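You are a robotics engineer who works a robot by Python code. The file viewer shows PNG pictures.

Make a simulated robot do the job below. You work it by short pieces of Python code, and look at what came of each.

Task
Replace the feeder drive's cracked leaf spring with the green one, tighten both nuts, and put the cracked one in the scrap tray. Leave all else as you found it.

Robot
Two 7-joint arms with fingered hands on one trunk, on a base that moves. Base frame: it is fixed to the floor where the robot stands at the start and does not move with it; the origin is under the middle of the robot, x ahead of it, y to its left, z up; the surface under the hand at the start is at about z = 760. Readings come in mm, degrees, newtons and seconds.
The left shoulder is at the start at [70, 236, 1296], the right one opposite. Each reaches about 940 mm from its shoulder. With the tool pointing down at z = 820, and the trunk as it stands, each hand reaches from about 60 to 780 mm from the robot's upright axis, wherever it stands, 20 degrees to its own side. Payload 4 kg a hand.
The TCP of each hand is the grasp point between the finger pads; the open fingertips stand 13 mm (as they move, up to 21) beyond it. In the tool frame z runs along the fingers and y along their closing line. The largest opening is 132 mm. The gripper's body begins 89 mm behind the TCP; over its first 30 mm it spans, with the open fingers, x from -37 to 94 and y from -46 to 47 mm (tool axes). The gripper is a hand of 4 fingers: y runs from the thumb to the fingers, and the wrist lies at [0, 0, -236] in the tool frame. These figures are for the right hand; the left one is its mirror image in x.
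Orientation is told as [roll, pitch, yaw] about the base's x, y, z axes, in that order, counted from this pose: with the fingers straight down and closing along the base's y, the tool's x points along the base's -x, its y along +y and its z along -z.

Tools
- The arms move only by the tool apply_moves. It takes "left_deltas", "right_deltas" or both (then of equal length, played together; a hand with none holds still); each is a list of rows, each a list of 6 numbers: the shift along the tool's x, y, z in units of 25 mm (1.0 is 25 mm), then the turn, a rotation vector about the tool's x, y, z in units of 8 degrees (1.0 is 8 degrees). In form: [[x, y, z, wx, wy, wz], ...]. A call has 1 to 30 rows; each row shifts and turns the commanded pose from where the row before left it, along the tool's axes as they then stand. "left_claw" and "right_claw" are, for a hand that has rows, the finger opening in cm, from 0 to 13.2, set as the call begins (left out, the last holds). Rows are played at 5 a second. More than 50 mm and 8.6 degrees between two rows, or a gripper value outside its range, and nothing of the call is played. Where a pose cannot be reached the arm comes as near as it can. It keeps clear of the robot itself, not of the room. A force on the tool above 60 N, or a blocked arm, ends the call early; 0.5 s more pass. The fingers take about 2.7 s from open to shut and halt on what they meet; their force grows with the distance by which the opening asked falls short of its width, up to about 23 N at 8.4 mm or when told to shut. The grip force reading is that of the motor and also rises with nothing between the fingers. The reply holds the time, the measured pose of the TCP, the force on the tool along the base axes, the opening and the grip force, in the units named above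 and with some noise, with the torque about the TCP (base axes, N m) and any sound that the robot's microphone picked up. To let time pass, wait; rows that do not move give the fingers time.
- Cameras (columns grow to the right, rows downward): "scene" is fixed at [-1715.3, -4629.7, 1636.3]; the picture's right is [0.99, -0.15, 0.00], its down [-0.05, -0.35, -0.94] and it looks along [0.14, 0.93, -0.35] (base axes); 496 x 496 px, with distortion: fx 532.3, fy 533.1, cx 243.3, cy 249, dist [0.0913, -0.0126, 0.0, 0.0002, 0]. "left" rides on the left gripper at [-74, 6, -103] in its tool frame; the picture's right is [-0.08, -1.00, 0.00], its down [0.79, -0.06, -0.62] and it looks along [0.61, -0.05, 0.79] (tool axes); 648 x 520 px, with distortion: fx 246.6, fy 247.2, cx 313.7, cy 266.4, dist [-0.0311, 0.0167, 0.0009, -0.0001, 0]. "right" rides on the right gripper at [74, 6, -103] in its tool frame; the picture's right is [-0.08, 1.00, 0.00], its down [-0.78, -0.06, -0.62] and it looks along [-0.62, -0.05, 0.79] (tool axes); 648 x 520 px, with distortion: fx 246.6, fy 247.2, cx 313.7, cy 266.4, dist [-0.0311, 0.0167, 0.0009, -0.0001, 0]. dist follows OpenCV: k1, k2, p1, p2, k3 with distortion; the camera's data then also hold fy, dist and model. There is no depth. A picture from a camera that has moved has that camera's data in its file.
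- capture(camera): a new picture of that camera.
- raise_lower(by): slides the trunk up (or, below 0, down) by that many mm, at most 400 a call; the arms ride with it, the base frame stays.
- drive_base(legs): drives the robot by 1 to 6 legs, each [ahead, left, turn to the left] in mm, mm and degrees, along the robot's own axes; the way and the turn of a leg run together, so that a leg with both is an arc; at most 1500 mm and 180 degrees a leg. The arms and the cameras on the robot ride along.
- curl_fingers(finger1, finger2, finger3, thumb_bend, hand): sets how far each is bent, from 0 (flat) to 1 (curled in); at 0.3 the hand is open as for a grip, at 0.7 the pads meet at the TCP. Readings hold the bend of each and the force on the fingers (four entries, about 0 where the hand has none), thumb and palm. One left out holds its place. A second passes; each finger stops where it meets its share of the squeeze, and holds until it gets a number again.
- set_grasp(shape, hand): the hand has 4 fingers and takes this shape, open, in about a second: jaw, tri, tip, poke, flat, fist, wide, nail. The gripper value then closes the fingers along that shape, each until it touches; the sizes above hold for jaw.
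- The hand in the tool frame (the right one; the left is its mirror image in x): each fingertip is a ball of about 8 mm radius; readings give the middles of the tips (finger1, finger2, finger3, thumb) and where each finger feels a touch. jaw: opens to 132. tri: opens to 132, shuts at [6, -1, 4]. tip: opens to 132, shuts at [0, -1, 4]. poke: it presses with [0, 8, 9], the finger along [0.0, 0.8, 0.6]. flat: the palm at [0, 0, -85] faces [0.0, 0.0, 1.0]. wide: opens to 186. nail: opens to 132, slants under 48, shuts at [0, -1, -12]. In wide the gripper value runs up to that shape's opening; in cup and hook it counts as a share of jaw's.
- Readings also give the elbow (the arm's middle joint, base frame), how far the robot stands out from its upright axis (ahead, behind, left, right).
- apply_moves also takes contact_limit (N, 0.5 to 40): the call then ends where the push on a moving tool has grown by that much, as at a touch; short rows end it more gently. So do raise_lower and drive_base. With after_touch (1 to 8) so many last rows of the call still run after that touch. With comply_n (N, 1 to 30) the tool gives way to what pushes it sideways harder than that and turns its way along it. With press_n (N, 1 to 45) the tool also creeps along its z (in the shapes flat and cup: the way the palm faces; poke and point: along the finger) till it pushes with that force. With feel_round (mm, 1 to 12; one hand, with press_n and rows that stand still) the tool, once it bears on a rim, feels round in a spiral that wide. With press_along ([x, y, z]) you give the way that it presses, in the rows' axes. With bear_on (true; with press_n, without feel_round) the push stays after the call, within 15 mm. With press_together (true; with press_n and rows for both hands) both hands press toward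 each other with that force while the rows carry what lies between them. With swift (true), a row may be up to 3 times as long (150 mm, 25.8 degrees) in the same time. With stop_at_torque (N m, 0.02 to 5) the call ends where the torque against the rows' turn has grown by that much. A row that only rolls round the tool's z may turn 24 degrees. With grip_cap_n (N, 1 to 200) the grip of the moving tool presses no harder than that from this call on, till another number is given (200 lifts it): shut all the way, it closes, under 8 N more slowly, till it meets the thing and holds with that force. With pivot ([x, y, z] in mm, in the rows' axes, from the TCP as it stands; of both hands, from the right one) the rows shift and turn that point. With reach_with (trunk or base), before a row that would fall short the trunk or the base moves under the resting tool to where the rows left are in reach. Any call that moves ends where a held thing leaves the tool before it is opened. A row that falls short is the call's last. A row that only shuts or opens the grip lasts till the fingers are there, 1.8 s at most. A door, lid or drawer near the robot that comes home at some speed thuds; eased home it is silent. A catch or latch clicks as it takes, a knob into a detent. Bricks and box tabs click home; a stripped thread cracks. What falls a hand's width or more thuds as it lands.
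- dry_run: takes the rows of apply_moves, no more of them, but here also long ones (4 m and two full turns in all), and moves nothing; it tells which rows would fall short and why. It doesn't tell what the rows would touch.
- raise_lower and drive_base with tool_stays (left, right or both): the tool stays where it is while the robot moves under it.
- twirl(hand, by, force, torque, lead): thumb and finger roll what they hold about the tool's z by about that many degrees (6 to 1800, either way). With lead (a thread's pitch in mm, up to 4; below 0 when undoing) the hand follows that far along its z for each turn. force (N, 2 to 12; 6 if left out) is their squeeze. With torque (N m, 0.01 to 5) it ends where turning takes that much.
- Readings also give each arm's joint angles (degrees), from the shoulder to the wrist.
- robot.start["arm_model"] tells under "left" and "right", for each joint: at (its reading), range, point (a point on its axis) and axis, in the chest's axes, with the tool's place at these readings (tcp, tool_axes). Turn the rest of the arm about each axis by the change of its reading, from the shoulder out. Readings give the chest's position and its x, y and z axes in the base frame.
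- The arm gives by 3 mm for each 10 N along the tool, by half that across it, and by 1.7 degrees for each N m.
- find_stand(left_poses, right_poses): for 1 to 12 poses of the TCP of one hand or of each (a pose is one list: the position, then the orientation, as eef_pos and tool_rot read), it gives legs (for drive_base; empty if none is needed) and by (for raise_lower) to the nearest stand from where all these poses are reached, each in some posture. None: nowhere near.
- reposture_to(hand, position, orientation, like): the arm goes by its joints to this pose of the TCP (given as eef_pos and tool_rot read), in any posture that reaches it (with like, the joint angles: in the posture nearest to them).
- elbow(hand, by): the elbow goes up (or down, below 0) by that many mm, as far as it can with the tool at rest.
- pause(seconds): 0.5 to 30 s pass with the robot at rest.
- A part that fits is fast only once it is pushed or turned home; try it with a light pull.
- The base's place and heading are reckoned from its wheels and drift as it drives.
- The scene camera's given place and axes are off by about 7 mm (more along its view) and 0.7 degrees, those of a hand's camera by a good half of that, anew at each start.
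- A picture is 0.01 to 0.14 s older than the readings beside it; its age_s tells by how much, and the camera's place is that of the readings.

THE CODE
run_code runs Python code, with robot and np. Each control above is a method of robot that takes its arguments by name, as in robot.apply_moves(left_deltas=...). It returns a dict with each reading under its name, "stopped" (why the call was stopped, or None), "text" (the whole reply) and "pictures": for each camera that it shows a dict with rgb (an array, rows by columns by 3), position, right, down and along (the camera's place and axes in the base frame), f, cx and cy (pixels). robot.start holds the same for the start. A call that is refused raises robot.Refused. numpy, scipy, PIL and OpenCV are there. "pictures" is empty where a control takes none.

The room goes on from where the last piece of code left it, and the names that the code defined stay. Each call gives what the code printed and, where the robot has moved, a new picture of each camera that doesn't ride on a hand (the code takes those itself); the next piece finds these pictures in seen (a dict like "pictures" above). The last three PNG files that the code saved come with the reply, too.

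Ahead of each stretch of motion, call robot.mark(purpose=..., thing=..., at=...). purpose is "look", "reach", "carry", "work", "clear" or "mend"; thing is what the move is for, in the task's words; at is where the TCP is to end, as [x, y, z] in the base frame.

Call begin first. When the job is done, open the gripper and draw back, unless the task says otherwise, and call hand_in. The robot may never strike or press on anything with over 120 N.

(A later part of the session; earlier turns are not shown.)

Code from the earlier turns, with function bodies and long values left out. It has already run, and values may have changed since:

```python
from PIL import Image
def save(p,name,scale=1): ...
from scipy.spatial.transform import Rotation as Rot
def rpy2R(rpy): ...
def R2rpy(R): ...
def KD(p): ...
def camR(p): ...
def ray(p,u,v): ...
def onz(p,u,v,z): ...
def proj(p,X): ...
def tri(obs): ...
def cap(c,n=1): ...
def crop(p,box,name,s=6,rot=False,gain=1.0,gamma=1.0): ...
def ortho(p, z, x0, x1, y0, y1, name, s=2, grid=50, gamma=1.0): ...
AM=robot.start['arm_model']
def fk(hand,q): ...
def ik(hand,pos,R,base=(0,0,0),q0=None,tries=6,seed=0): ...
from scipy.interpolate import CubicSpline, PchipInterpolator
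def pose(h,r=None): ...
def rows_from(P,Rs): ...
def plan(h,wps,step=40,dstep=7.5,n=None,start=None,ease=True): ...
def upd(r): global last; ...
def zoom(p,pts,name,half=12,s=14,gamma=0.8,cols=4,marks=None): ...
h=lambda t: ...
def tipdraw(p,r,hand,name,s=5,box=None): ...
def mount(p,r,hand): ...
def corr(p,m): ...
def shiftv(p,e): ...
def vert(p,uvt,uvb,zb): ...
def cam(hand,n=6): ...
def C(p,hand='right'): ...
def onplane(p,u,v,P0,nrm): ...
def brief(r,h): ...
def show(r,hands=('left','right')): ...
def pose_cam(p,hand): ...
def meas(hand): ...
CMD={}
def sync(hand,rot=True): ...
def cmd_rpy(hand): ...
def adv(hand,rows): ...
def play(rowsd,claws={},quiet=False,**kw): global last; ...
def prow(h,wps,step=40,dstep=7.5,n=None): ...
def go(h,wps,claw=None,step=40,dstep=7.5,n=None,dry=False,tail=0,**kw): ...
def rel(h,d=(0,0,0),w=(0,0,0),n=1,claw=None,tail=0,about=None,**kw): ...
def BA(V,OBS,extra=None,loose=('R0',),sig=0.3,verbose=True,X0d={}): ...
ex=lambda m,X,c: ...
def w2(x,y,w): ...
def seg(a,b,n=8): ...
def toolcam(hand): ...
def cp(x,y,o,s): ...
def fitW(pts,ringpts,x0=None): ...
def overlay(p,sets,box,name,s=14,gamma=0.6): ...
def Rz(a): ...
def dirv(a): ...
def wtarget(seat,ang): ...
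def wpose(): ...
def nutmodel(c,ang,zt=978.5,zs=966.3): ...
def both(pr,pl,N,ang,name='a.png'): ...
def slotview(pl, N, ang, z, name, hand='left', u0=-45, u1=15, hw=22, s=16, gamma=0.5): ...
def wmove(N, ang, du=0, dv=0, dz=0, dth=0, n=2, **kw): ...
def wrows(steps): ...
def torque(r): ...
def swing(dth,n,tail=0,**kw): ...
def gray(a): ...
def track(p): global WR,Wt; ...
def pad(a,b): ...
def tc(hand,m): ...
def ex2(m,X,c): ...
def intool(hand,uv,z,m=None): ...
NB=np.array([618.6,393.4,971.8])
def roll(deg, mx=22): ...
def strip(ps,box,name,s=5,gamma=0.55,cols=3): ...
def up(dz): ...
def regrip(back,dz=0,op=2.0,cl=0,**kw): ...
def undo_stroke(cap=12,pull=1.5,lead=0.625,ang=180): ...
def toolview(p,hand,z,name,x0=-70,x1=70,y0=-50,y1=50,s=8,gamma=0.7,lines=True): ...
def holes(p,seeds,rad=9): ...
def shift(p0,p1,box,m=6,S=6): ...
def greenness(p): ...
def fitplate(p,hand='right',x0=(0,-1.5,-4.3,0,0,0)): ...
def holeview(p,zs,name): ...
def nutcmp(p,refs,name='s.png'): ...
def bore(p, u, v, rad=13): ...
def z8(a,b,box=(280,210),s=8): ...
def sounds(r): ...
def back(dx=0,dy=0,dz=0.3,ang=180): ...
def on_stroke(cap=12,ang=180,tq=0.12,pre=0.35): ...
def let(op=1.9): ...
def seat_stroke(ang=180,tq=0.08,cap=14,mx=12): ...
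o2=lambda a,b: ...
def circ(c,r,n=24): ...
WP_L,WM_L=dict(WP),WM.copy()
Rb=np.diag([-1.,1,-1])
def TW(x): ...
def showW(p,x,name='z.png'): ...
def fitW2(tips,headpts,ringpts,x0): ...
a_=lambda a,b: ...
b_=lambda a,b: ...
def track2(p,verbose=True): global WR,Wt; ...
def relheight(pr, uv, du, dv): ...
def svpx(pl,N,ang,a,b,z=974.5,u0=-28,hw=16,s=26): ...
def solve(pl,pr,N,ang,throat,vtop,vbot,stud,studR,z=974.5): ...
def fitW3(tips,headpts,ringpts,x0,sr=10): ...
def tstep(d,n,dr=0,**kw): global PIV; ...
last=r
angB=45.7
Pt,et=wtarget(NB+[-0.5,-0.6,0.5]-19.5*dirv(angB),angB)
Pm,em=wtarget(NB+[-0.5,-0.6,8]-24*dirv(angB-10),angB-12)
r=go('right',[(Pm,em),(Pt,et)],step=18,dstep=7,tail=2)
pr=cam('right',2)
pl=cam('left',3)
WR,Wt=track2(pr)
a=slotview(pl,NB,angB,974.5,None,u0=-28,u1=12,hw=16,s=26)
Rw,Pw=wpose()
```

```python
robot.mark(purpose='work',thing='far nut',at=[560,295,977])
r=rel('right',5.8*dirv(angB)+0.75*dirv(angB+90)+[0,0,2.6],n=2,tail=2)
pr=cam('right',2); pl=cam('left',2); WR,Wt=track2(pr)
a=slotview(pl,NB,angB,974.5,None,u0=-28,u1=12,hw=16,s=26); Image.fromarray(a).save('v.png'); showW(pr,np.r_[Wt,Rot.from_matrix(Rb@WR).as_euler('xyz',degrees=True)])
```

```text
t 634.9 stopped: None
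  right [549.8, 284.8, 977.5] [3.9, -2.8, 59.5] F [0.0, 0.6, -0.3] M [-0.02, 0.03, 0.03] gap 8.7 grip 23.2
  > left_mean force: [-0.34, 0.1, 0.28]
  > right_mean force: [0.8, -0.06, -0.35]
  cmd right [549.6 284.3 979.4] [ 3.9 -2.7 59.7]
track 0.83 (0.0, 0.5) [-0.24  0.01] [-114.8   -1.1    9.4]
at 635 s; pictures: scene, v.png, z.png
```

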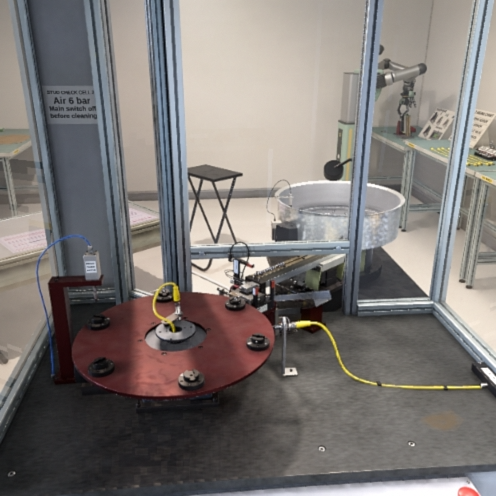

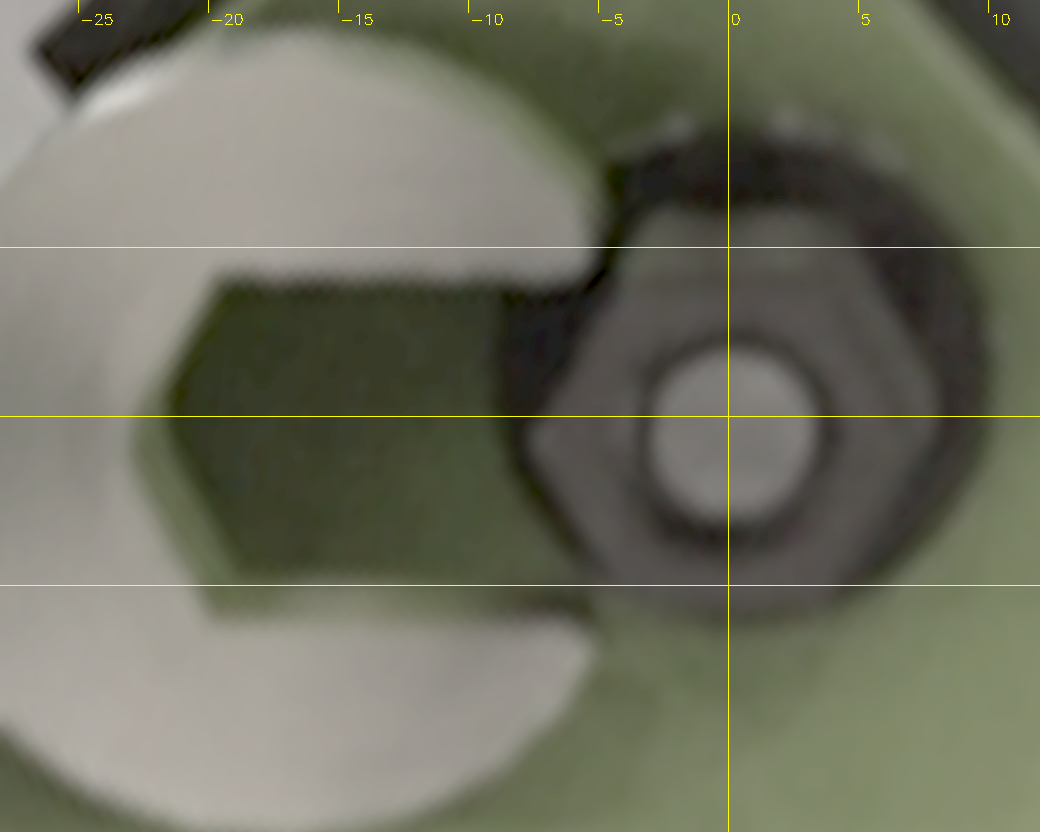

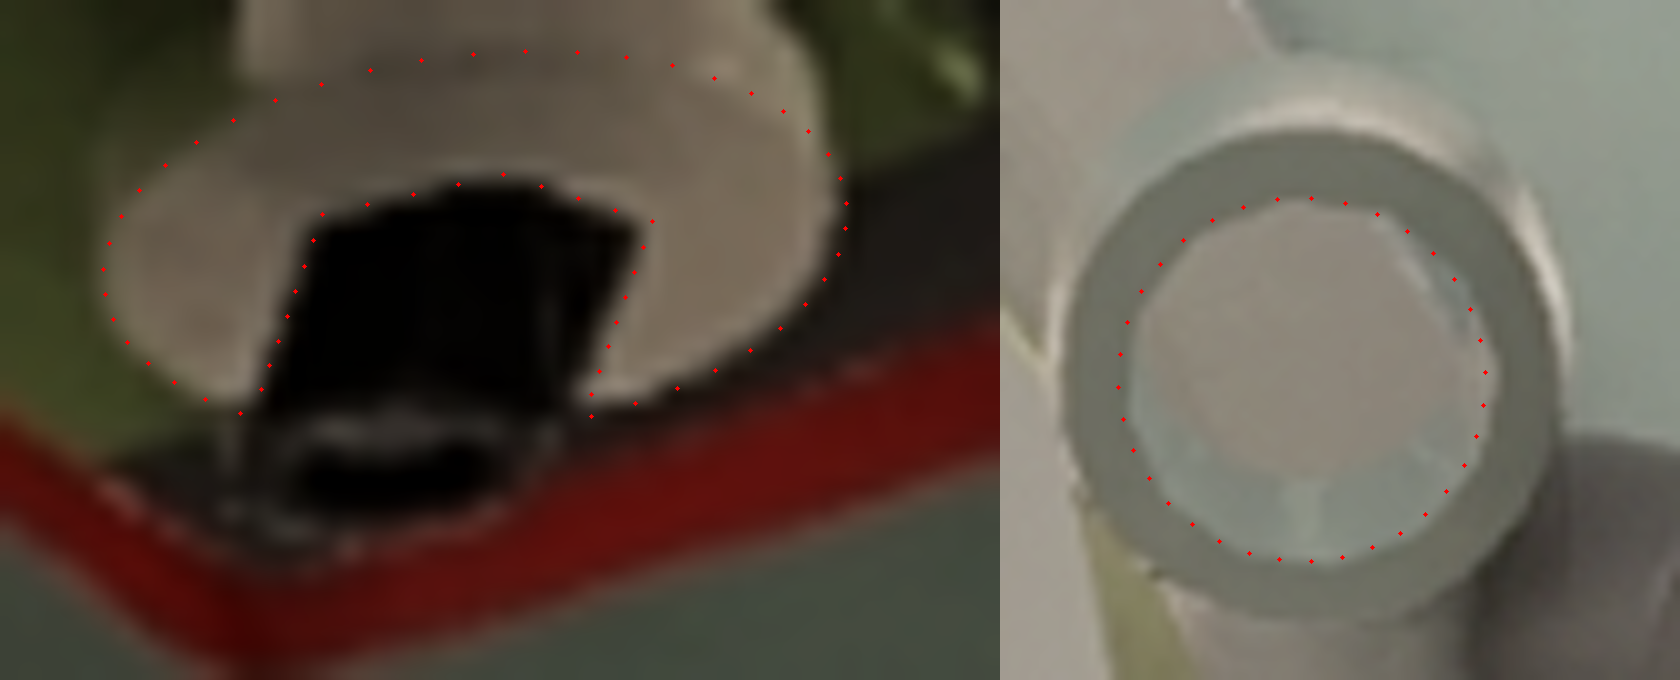

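```python
du,dv,dz=solve(pl,pr,NB,angB,130,277,623,(735,435),a_(395,420))
r=rel('right',dv*dirv(angB+90)+[0,0,min(0,dz-3.0)],n=1,tail=2)
pr=cam('right',2); pl=cam('left',2); WR,Wt=track2(pr)
a=slotview(pl,NB,angB,974.5,None,u0=-28,u1=12,hw=16,s=26); Image.fromarray(a).save('v.png'); showW(pr,np.r_[Wt,Rot.from_matrix(Rb@WR).as_euler('xyz',degrees=True)])
```

```text
du 15.17 dv 0.12 (right cam +0.07) stud top over mid plane 1.13 width 13.08
t 635.6 stopped: None
  right [549.0, 285.5, 976.2] [3.8, -2.8, 59.5] F [-0.3, 0.3, -0.5] M [-0.03, 0.04, -0.02] gap 8.7 grip 23.0
  > left_mean force: [0.45, -0.06, 0.03]
  > right_mean force: [0.04, 0.09, -0.64]
  cmd right [549.5 284.4 977.6] [ 3.9 -2.7 59.7]
track 0.84 (0.0, 0.5) [-0.24  0.01] [-114.8   -1.1    9.4]
at 636 s; pictures: scene, v.png, z.png
```

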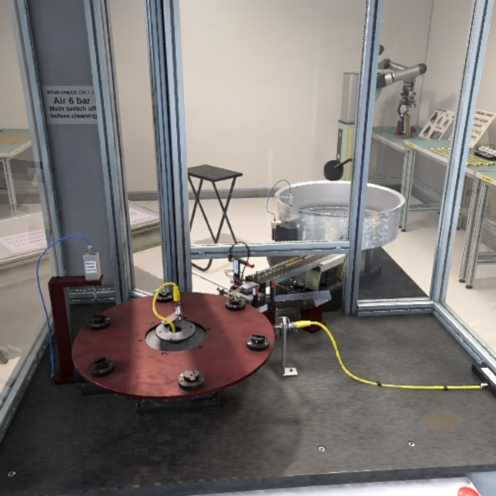

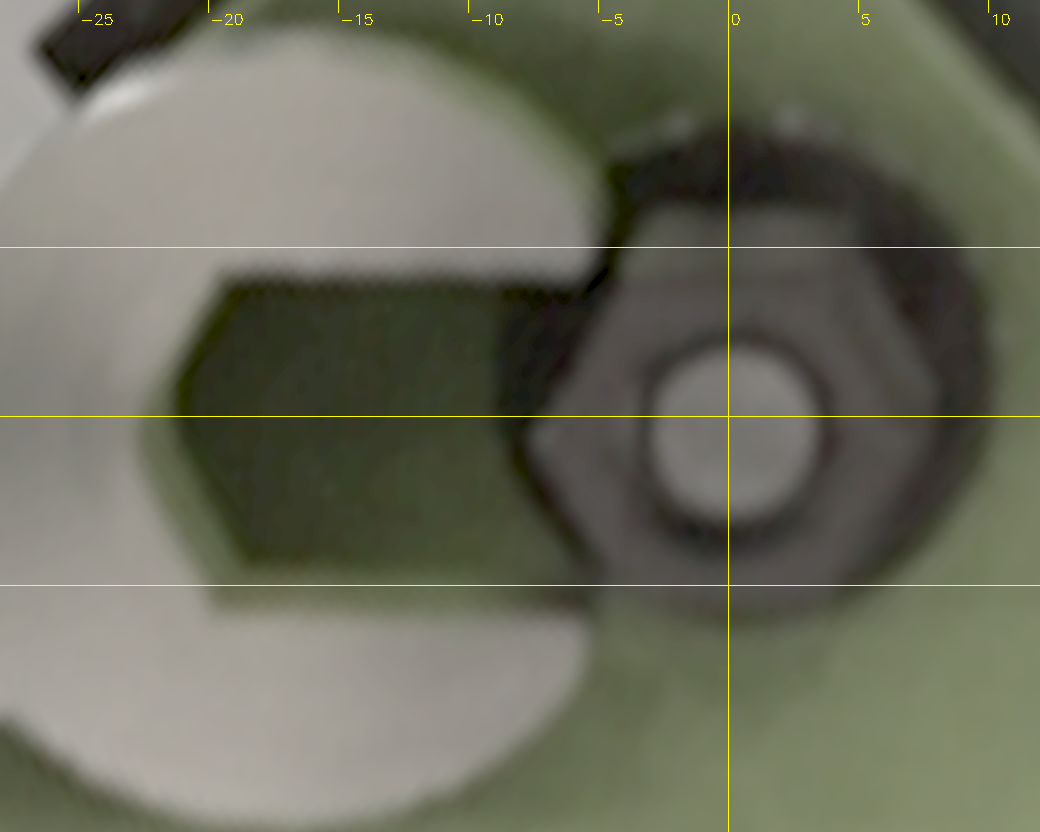

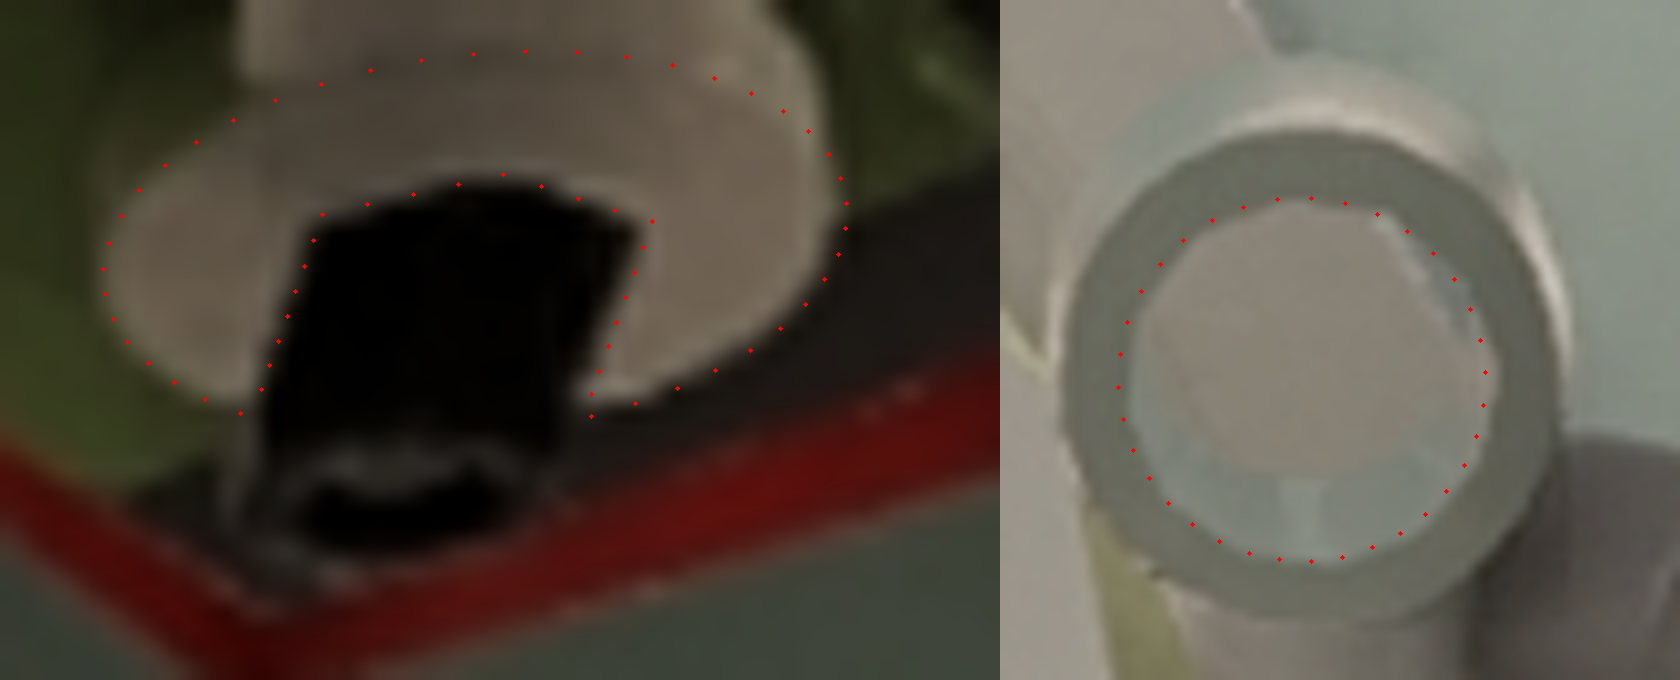

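```python
du,dv,dz=solve(pl,pr,NB,angB,138,276,613,(735,433),a_(400,460))
r=rel('right',0.5*dirv(angB+90),(0,0,0),n=1,tail=1,quiet=True)
pl=cam('left',2); a=slotview(pl,NB,angB,974.5,None,u0=-28,u1=12,hw=16,s=26); Image.fromarray(a).save('v.png')
```

```text
du 15.23 dv 0.47 (right cam -0.22) stud top over mid plane 2.85 width 12.88
at 636 s; pictures: scene, v.png
```

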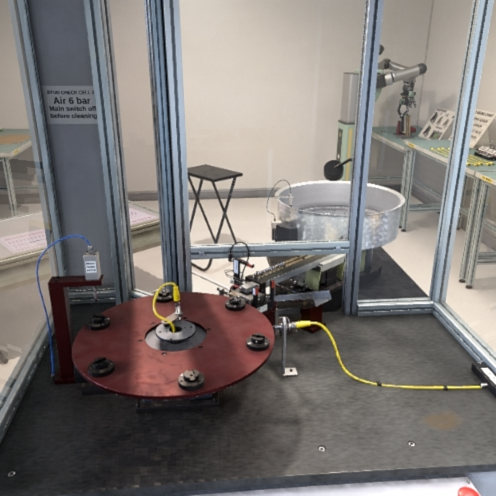

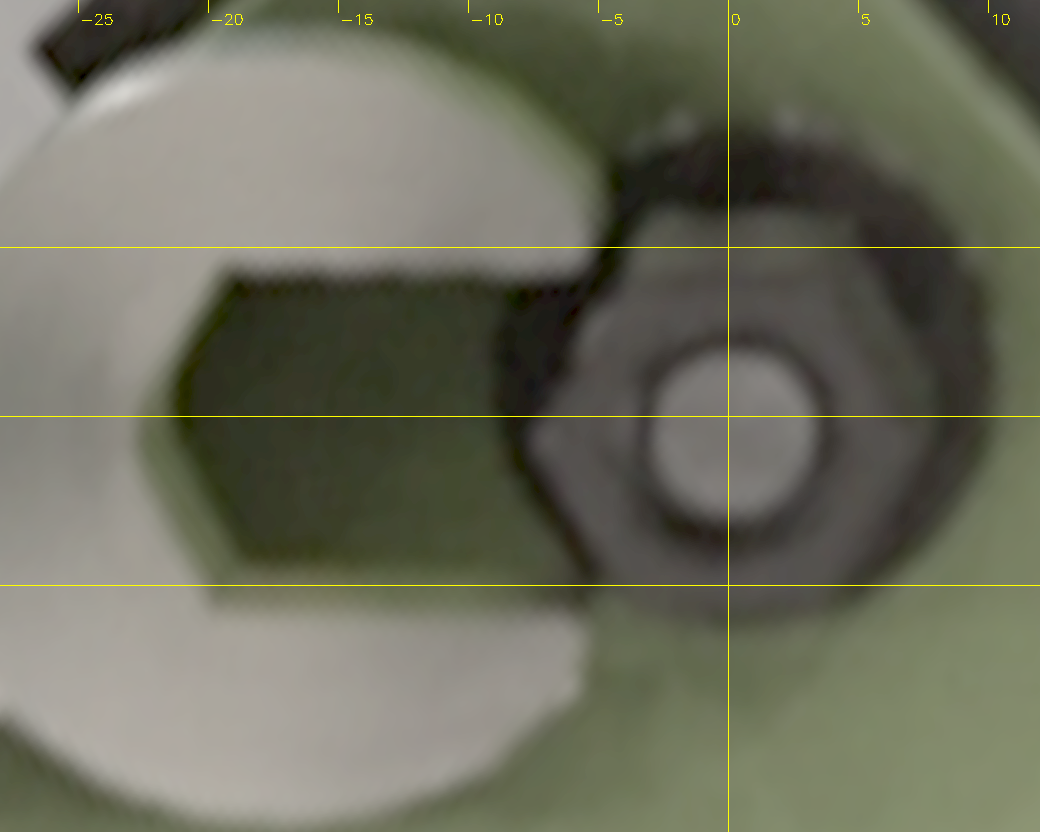

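```python
r=rel('right',0.7*dirv(angB)+0.2*dirv(angB+90),(0,0,0),n=1,tail=1,quiet=True)
pl=cam('left',2); a=slotview(pl,NB,angB,974.5,None,u0=-28,u1=12,hw=16,s=26); Image.fromarray(a).save('v0.png')
r=rel('right',13.4*dirv(angB),n=7,tail=1,contact_limit=4)
pr=cam('right',2); pl=cam('left',2); WR,Wt=track2(pr)
a=slotview(pl,NB,angB,974.5,None,u0=-28,u1=12,hw=16,s=26); Image.fromarray(a).save('v.png')
```

```text
t 638.4 stopped: None
  right [558.4, 294.8, 976.0] [3.8, -2.8, 59.4] F [-0.1, -1.1, -0.4] M [-0.04, 0.03, -0.05] gap 8.6 grip 23.3
  cmd right [558.9 295.  977.6] [ 3.9 -2.7 59.7]
track 0.83 (-1.0, -0.33) [0.19 0.43] [-114.7   -1.9   10.3]
at 638 s; pictures: scene, v0.png, v.png
```

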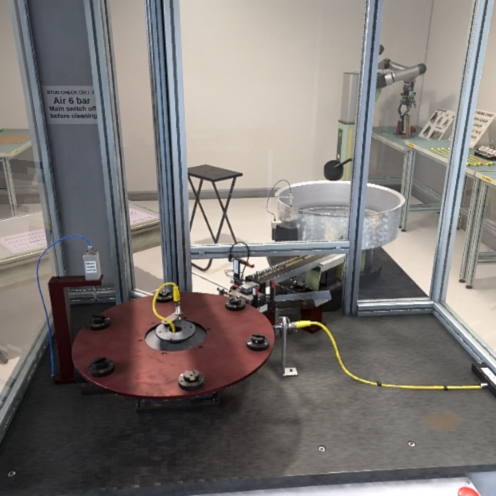

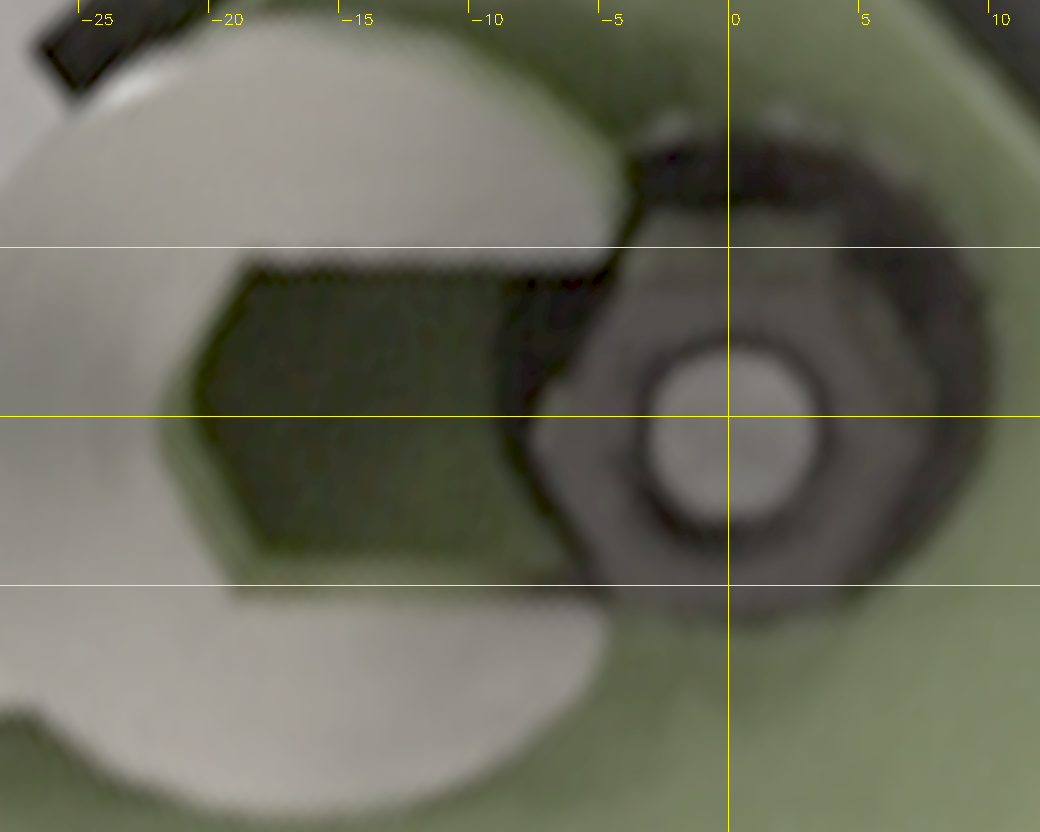

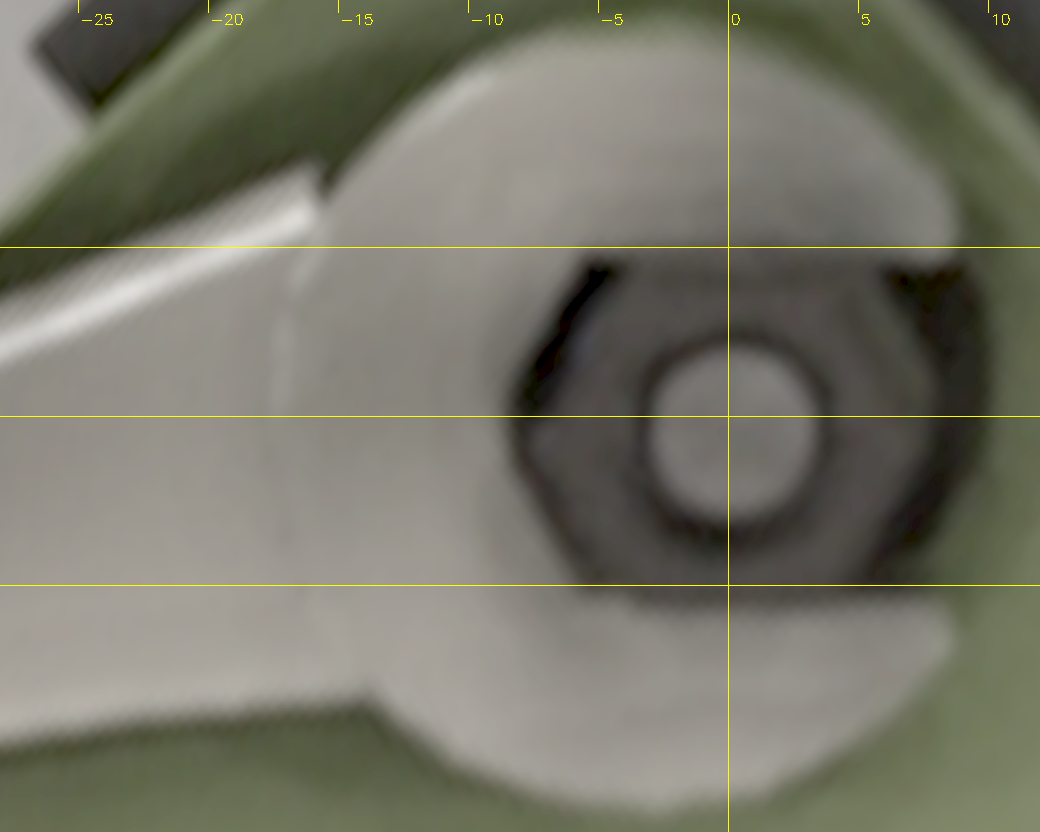

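```python
Pc,Rc=CMD['right']; PIV=Pc+Rc@Wt+1.0*dirv(angB)
for d_,dr in ((-21,1.2),(-21,0.8),(-21,0.6),(-19,0.4)):
    r,pr=tstep(d_,5,dr=dr)
    if abs(torque(r)[0])>0.8 or r['stopped'] or sounds(r) or abs(torque(r)[1])>8: break
pl=cam('left',2); a=slotview(pl,NB,angB,974.5,None,u0=-20,u1=20,hw=20,s=22); Image.fromarray(a).save('v.png'); print(r['right_joint angles'],r['text'][:300])
```

```text
t 640.1 hand yaw 38.5 in hand -14.4 [-114.7   -1.5   10.2] torque,radial,vert (0.19, 3.4, -0.9) Mz -0.01 ff [7.7, 7.3, 6.9, 0.1, 23.7, 0.0] None []
t 641.6 hand yaw 17.6 in hand -14.8 [-114.6   -2.3   11.1] torque,radial,vert (0.3, 2.2, -0.7) Mz -0.02 ff [7.9, 7.0, 6.8, 0.1, 24.5, 0.0] None []
t 643.2 hand yaw -3.5 in hand -15.1 [-114.6   -2.9   11.3] torque,radial,vert (0.42, 1.0, -1.1) Mz -0.02 ff [7.5, 6.9, 6.6, 0.0, 24.7, 0.0] None []
t 644.7 hand yaw -22.6 in hand -15.0 [-114.7   -2.8   10.3] torque,radial,vert (0.57, -0.2, -0.4) Mz -0.02 ff [6.4, 6.8, 6.1, 0.0, 24.2, 0.0] None []
[104.5, -16.0, -104.1, 92.0, -70.3, 8.8, 131.5] time_s: 644.7
left_eef_pos: [671.2, 436.4, 1024.2]
left_tool_rot: [-0.1, -0.1, 179.8]
left_contact_force: [0.8, -0.6, 0.7]
left_mean force: [0.62, 0.13, -0.29]
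left_moment: [-0.02, -0.01, 0.03]
left_finger_gap: 24.9
left_grip_force: 0.0
left_shape: nail
left_bend: [0.02, 0.68, 0.02, 0.52]
left_finge
at 645 s; pictures: scene, v.png
```

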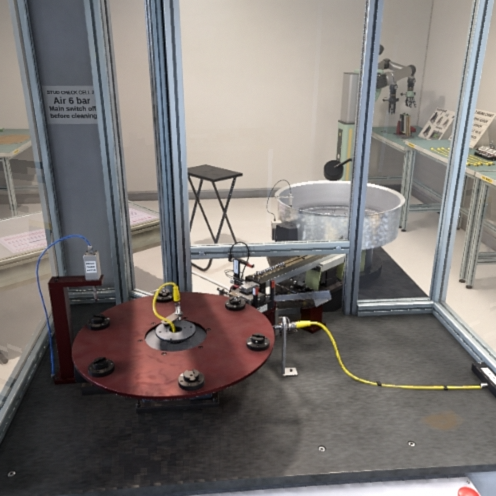

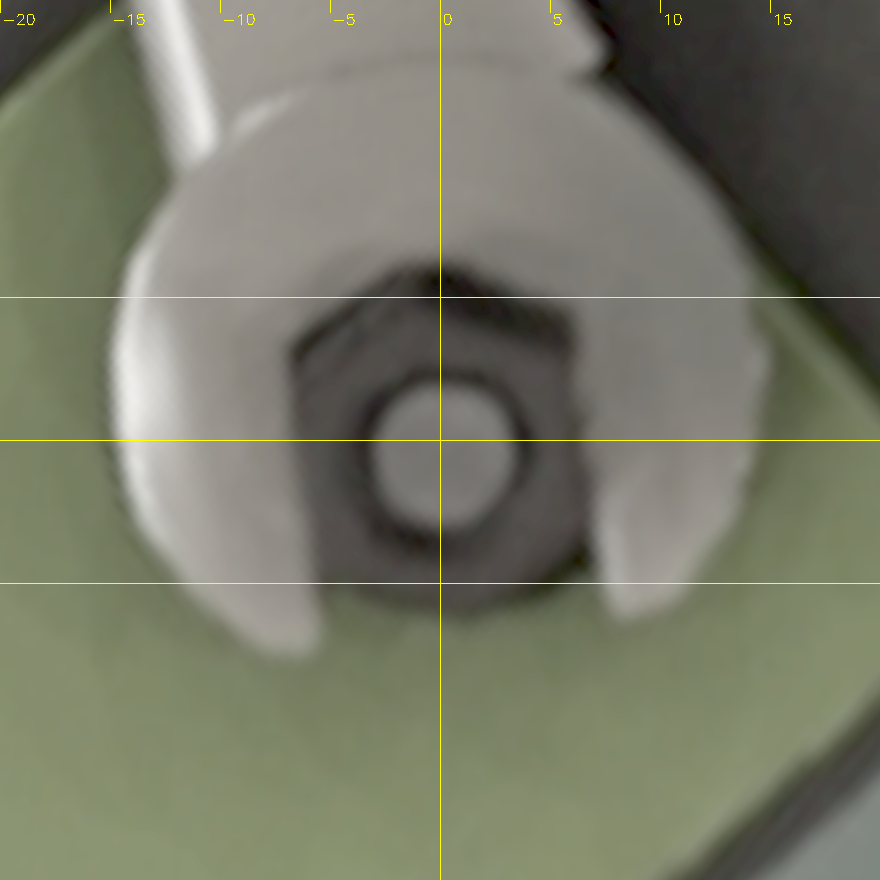

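```python
robot.mark(purpose='clear',thing='far nut',at=[490,445,990])
r=rel('right',(0,0,0),(0,0,3.5),n=1,about=PIV,quiet=True)
sl=cmd_rpy('right')[2]-15; print(sl)
r=rel('right',-18*dirv(sl-0.5),n=3,quiet=True); print(r['stopped'],r['right_contact_force'])
r=rel('right',-6*dirv(sl)+[0,0,12],n=2,quiet=True); print(r['stopped'],r['right_contact_force'],r['right_eef_pos'])
pl=cam('left',3); pr=cam('right',2); WR,Wt=track2(pr); pDone=pl
crop(pl,(170,10,480,200),'v.png',4,gamma=0.6)
BASE=(126,263,0)
qL=last['left_joint angles']; qR=last['right_joint angles']; print(qL,qR,AM['left']['range'])
for s_ in (88,100):
  for b in (BASE,(126,183,0)):
    G=np.array([442,-10.5,774.])+s_*dirv(83.7); print(s_,b,ik('left',G,rpy2R([0,0,83.7]),base=b,q0=qL,tries=3))
```

```text
-33.792443151318814
None [0.5, -0.1, -0.8]
None [0.9, 0.0, -0.2] [492.4, 448.4, 990.1]
track 0.75 (-2.0, -1.5) [0.78 0.84] [-114.6   -2.7   11.4]
[113.7, 29.8, -117.0, 99.1, -72.4, 17.8, 66.7] [105.7, -16.7, -101.7, 94.7, -71.3, 8.9, 131.3] [[-66.0, 170.0], [-23.0, 147.0], [-147.0, 147.0], [2.0, 144.0], [-84.0, 84.0], [-115.0, 115.0], [-172.0, 172.0]]
88 (126, 263, 0) (np.float64(0.0), array([  68.,  -21., -108.,   71.,  -74.,  -16.,   -3.]))
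88 (126, 183, 0) (np.float64(0.0), array([  75.,  -10., -115.,   90.,  -68.,  -15.,    5.]))
100 (126, 263, 0) (np.float64(0.0), array([  69.,  -20., -109.,   74.,  -73.,  -16.,   -1.]))
100 (126, 183, 0) (np.float64(0.0), array([  75.,   -9., -115.,   92.,  -68.,  -15.,    5.]))
at 648 s; pictures: scene, v.png
```

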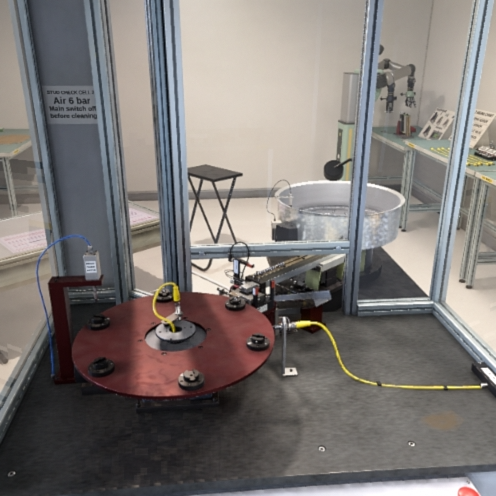

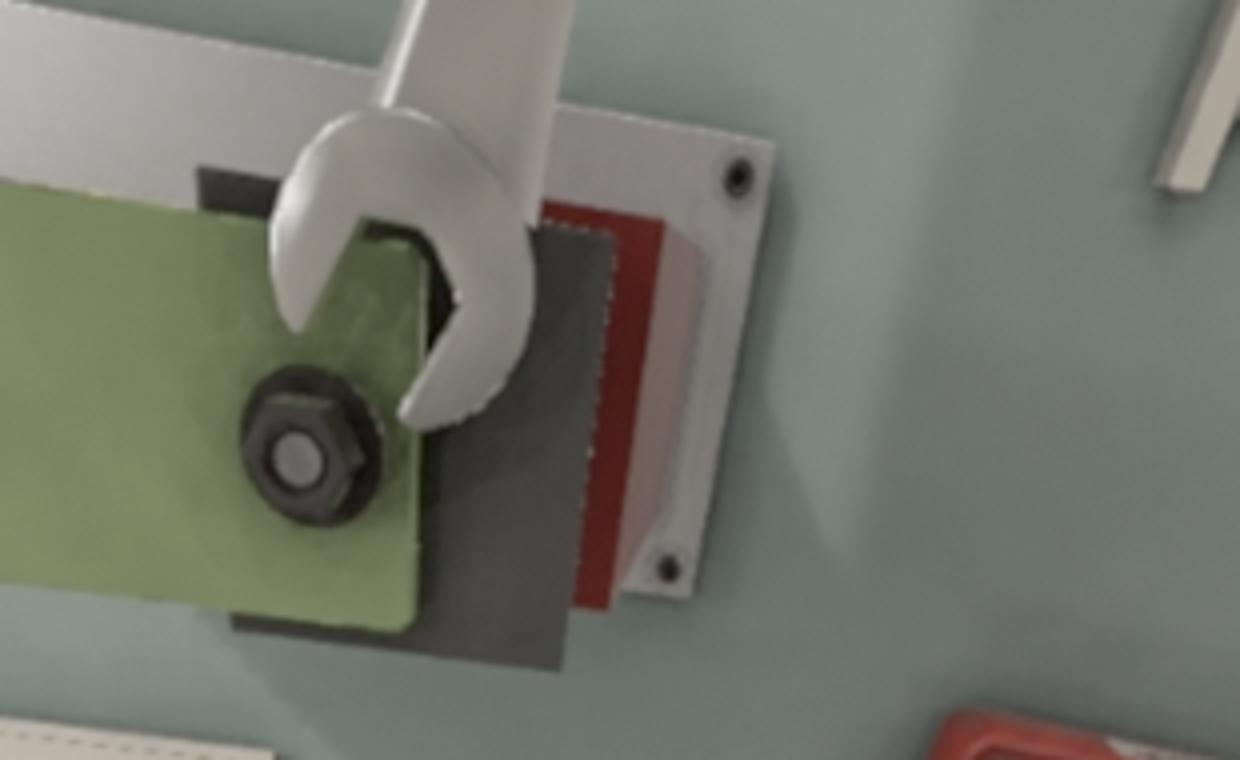

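```python
def hand_over(Pr,phi,psi=90,tilt=0):
    zR=np.array([np.cos(np.radians(psi))*np.cos(np.radians(tilt)),np.sin(np.radians(psi))*np.cos(np.radians(tilt)),-np.sin(np.radians(tilt))])
    f=dirv(psi-90); upv=np.cross(f,zR); upv*=np.sign(upv[2])
    xR=-(np.cos(np.radians(phi))*f+np.sin(np.radians(phi))*upv); RR=np.c_[xR,np.cross(zR,xR),zR]
    RL=RR@np.diag([1.,-1,-1]); return RR,np.array(Pr)+RR@np.array([-54,0,10.]),RL
for Pr in ([470,265,1050],[470,265,1130]):
  for phi in (30,0,-30,-60,-90,-120):
    RR,PL,RL=hand_over(Pr,phi)
    print(Pr,phi,ik('right',np.array(Pr,float),RR,base=BASE,q0=qR,tries=1),ik('left',PL,RL,base=BASE,q0=qL,tries=1))
```

```text
[470, 265, 1050] 30 (np.float64(0.0), array([ 39.,  65., -79., 128.,  -5.,  28.,  17.])) (np.float64(30.1), array([  3.,  17.,   2., 113., -84.,  21., 172.]))
[470, 265, 1050] 0 (np.float64(0.0), array([ 36.,  65., -75., 128.,  -7.,  27.,  46.])) (np.float64(0.0), array([  52.,   63.,  -88.,  120.,   -1.,   33., -127.]))
[470, 265, 1050] -30 (np.float64(0.0), array([ 44.,  65., -85., 128.,  -2.,  28.,  78.])) (np.float64(0.0), array([  41.,   61.,  -78.,  117.,   -7.,   34., -103.]))
[470, 265, 1050] -60 (np.float64(0.0), array([ 32.,  64., -70., 128., -10.,  27., 106.])) (np.float64(0.0), array([ 36.,  61., -77., 118.,  -8.,  34., -77.]))
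[470, 265, 1050] -90 (np.float64(0.0), array([ 25.,  63., -62., 128., -14.,  27., 135.])) (np.float64(0.0), array([ 36.,  63., -83., 120.,  -4.,  33., -49.]))
[470, 265, 1050] -120 (np.float64(0.0), array([  3.,  50., -28., 127., -39.,  25., 159.])) (np.float64(0.0), array([ 34.,  66., -83., 125.,  -3.,  31., -21.]))
[470, 265, 1130] 30 (np.float64(0.0), array([ 34.,  68., -61., 137., -12.,  23.,  27.])) (np.float64(68.3), array([  8.,  14.,   4., 116., -84.,  25., 172.]))
[470, 265, 1130] 0 (np.float64(0.0), array([ 48.,  70., -77., 137.,  -5.,  23.,  58.])) (np.float64(0.0), array([  52.,   67.,  -77.,  128.,   -6.,   30., -118.]))
[470, 265, 1130] -30 (np.float64(0.0), array([ 48.,  70., -77., 137.,  -5.,  23.,  88.])) (np.float64(0.0), array([ 47.,  66., -76., 127.,  -6.,  30., -93.]))
[470, 265, 1130] -60 (np.float64(0.0), array([ 46.,  70., -75., 137.,  -6.,  23., 118.])) (np.float64(0.0), array([ 49.,  67., -83., 128.,  -3.,  30., -66.]))
[470, 265, 1130] -90 (np.float64(0.0), array([ 14.,  59., -34., 136., -27.,  23., 145.])) (np.float64(0.0), array([ 43.,  69., -80., 131.,  -4.,  28., -40.]))
[470, 265, 1130] -120 (np.float64(0.0), array([  1.,  33.,  -5., 135., -62.,  19., 170.])) (np.float64(0.0), array([ 36.,  71., -75., 136.,  -5.,  26., -12.]))
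at 648 s; pictures: none, as the robot has not moved
```

```python
from scipy.spatial.transform import Slerp
def path(h_,Ps,Rs,fr,n):
    # Ps: way points; Rs with the shares fr of the way at which they are reached
    P0_,R0_=CMD[h_]; K=np.array([P0_]+list(Ps),float); s=np.r_[0,np.cumsum(np.linalg.norm(np.diff(K,axis=0),axis=1))]; s/=s[-1]
    f=PchipInterpolator(s,K) if len(K)>2 else (lambda t:K[0]+np.outer(t,K[1]-K[0]))
    w_=np.ones(n); w_[0]=w_[-1]=0.5; u_=np.r_[0,np.cumsum(w_)]/w_.sum()
    sl_=Slerp([0]+list(fr),Rot.from_matrix([R0_]+list(Rs))); Q=sl_(np.clip(u_,0,fr[-1])).as_matrix(); Pp=f(u_)
    return rows_from(Pp,list(Q)),Pp,Q
PR_h=np.array([470,265,1045.]); RR,PL_h,RL=hand_over(PR_h,-90)
rR,Pp,Q=path('right',[[470,400,1030],PR_h],[RR],[1.0],18)
print(np.round([p_+q_@Wt for p_,q_ in zip(Pp,Q)][::2])); print(np.abs(np.array(rR))[:,3:].max(), np.linalg.norm(np.array(rR)[:,3:],axis=1).max())
rL,Pl,Ql=path('left',[[570,450,1060],[480,420,1020],PL_h+[0,55,0]],[RL],[1.0],18)
print(np.round([p_+q_@np.array([-100,6,-103]) for p_,q_ in zip(Pl,Ql)][::2]), np.linalg.norm(np.array(rL)[:,3:],axis=1).max())
zz_=[[0]*6]
print(robot.dry_run(right_deltas=rR+zz_*8,left_deltas=zz_*8+rL)['text'])
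```

```text
[[600. 409. 983.]
 [587. 391. 982.]
 [569. 368. 979.]
 [553. 348. 970.]
 [539. 331. 957.]
 [524. 316. 946.]
 [508. 304. 937.]
 [492. 293. 932.]
 [477. 284. 930.]
 [467. 276. 930.]]
0.566063485428306 0.807716935686247
[[ 571.  433. 1128.]
 [ 535.  461. 1133.]
 [ 494.  493. 1125.]
 [ 460.  519. 1106.]
 [ 431.  537. 1073.]
 [ 407.  542. 1028.]
 [ 403.  536.  983.]
 [ 420.  515.  945.]
 [ 444.  474.  912.]
 [ 464.  433.  891.]] 0.8822470749865581
every row is in reach
left fingertips at the last pose, as now bent (base frame): [[369.0, 339.0, 967.0], [449.0, 339.0, 990.0], [369.0, 339.0, 1013.0], [492.0, 340.0, 991.0]]
right fingertips at the last pose, as now bent (base frame): [[480.0, 270.0, 1068.0], [480.0, 270.0, 1045.0], [481.0, 270.0, 1022.0], [455.0, 268.0, 1045.0]]
at 648 s; pictures: scene
```

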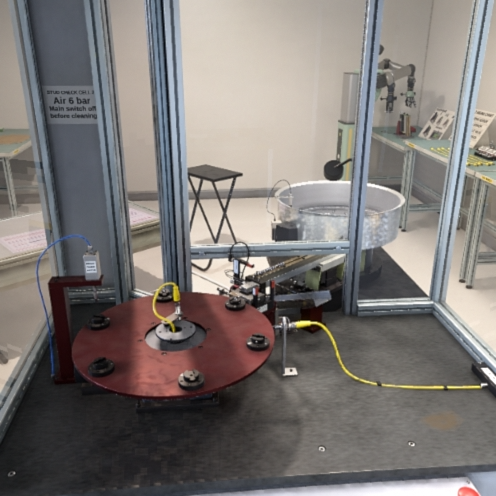

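```python
robot.mark(purpose='mend',thing='wrench (turn it over, as it was found)',at=[470,265,1045])
last=robot.set_grasp(shape='jaw',hand='left')
r=play({'right':rR+zz_*9,'left':zz_*8+rL+zz_},{'left':3.4}); brief(r,'right'); brief(r,'left')
pl=cam('left',3); pr=cam('right',3); save(pl,'l.png',2); save(pr,'r.png',2)
```

```text
code19:22: UserWarning: Gimbal lock detected. Setting third angle to zero since it is not possible to uniquely determine all angles.
  CMD[hand]=(P,R); YAW[hand]=cmd_rpy(hand)[2]
t 654.7 stopped: None
  right [469.9, 265.4, 1044.8] [74.4, 89.8, -15.7] F [-0.3, 0.1, -0.9] M [0.02, 0.02, -0.01] gap 8.9 grip 22.9
  left [471.6, 329.6, 990.6] [109.3, 89.8, -160.6] F [0.6, 0.5, 0.3] M [0.04, -0.02, 0.03] gap 34.0 grip 0.1
code19:36: UserWarning: Gimbal lock detected. Setting third angle to zero since it is not possible to uniquely determine all angles.
  for hh in rowsd: print('  cmd',hh,CMD[hh][0].round(1),cmd_rpy(hh).round(1))
  cmd right [ 470.  265. 1045.] [90. 90.  0.]
  cmd left [470. 330. 991.] [-90.  90.   0.]
    bend [0.69, 0.69, 0.68, 0.66]
    finger forces [6.3, 7.9, 6.1, 0.1, 20.5, 0.1]
    fingertips [[23.0, 10.1, 5.4], [0.0, 10.1, 5.5], [-23.1, 11.0, 5.8], [0.3, -15.2, 2.8]]
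    touch [[23.4, 5.2, 4.4], [0.2, 5.6, 4.8], [-22.6, 4.7, 4.3], [1.2, -7.8, 3.3]]
    joint angles [46.9, 65.4, -90.0, 127.3, 0.3, 27.8, 136.7]
    bend [0.6, 0.6, 0.6, 0.6]
    finger forces [0.0, 0.0, 0.0, 0.1, 0.0, 0.0]
    fingertips [[-23.0, 25.4, 5.4], [-0.1, 25.0, 4.1], [22.9, 25.5, 4.8], [-0.8, -27.0, 3.4]]
    joint angles [65.5, 67.0, -120.6, 118.2, 15.0, 40.9, -43.1]
at 655 s; pictures: scene, l.png, r.png
```

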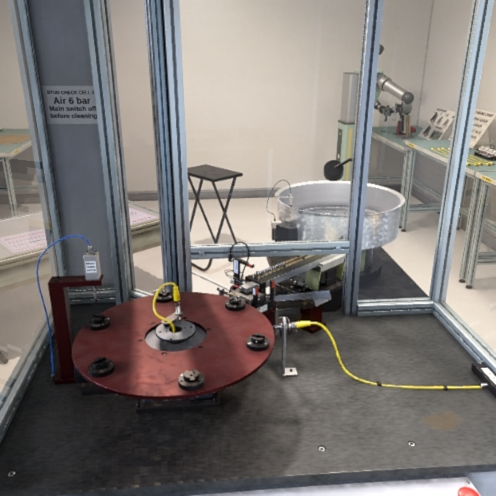

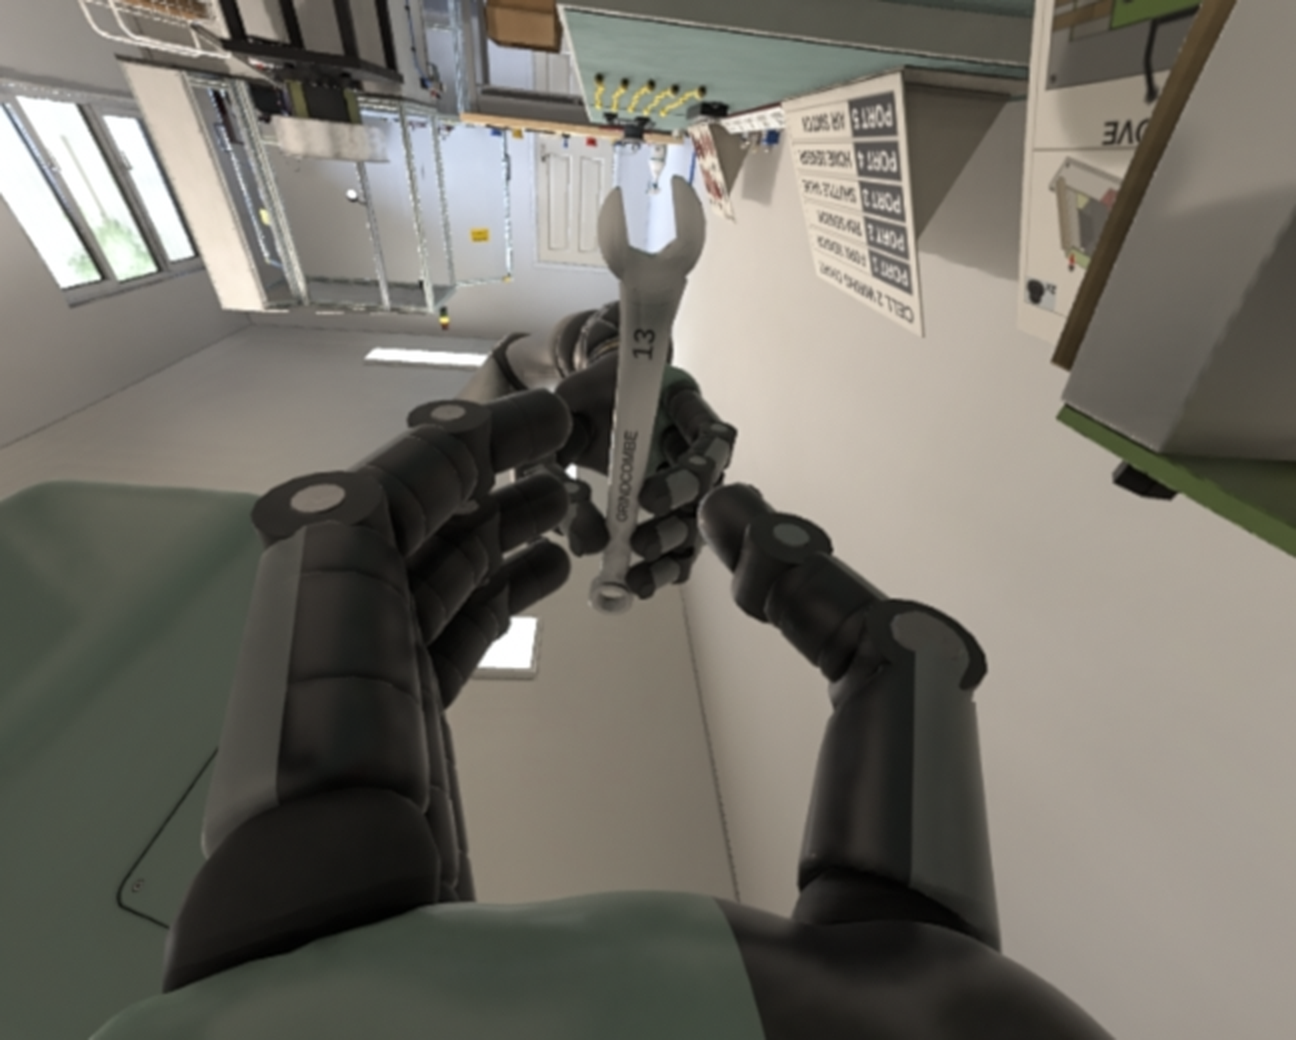

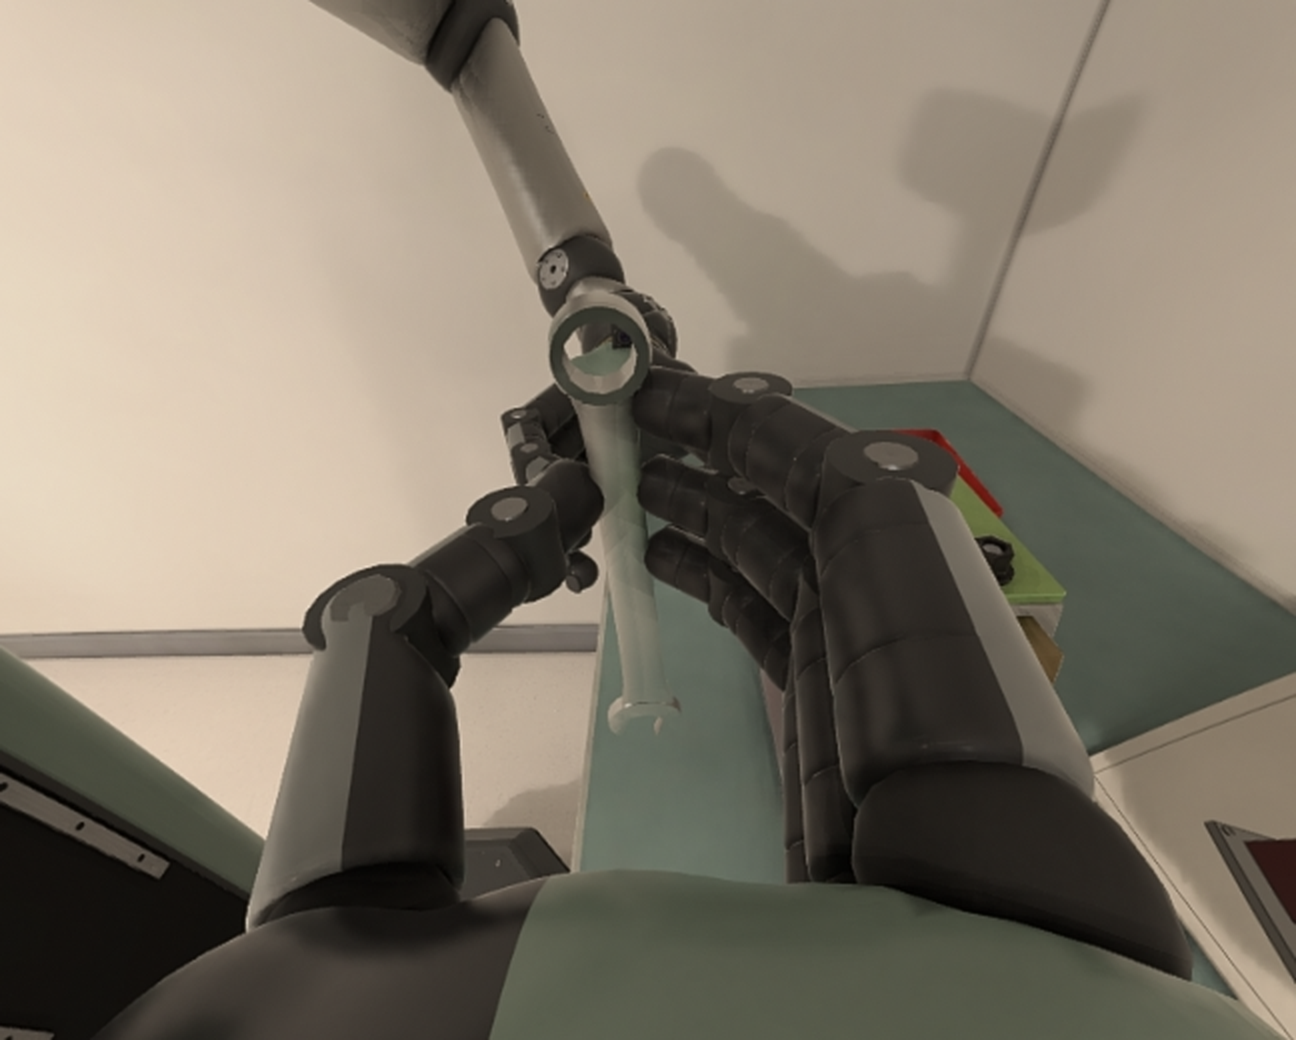

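```python
import warnings; warnings.filterwarnings('ignore')
tcL=toolcam('left')
def showL(p,x,name='z.png',box=None):
    R_,t_=TW(x); W=WM_L@R_.T+t_; c=tcL|{'rgb':p['rgb']}
    u_,v_=proj(tcL,t_)[0].astype(int); u2,v2=proj(tcL,R_@WP_L['ring']+t_)[0].astype(int)
    b1=(u_-45,max(v_-40,0),u_+45,max(v_-40,0)+90); b2=(u2-20,v2-20,u2+20,v2+25)
    a=overlay(c,[(W,(255,0,0))],b1,None,10,0.9); b=overlay(c,[(W,(255,0,0))],b2,None,20,0.7)
    Image.fromarray(np.hstack([a,b])).save(name); return b1,b2
PLm,RLm=pose_cam(pl,'left'); PRm,RRm=pose_cam(pr,'right')
Rw=RLm.T@RRm@WR@np.diag([1.,-1,-1]); tw=RLm.T@(PRm+RRm@Wt-PLm)
xL=np.r_[tw,Rot.from_matrix(Rb@Rw).as_euler('xyz',degrees=True)]; print(xL.round(2))
b1,b2=showL(pl,xL); print(b1,b2)
```

```text
[-60.8   -0.59  54.32  -4.54  -2.45  14.5 ]
(np.int64(282), np.int64(70), np.int64(372), np.int64(160)) (np.int64(288), np.int64(279), np.int64(328), np.int64(324))
at 655 s; pictures: z.png
```

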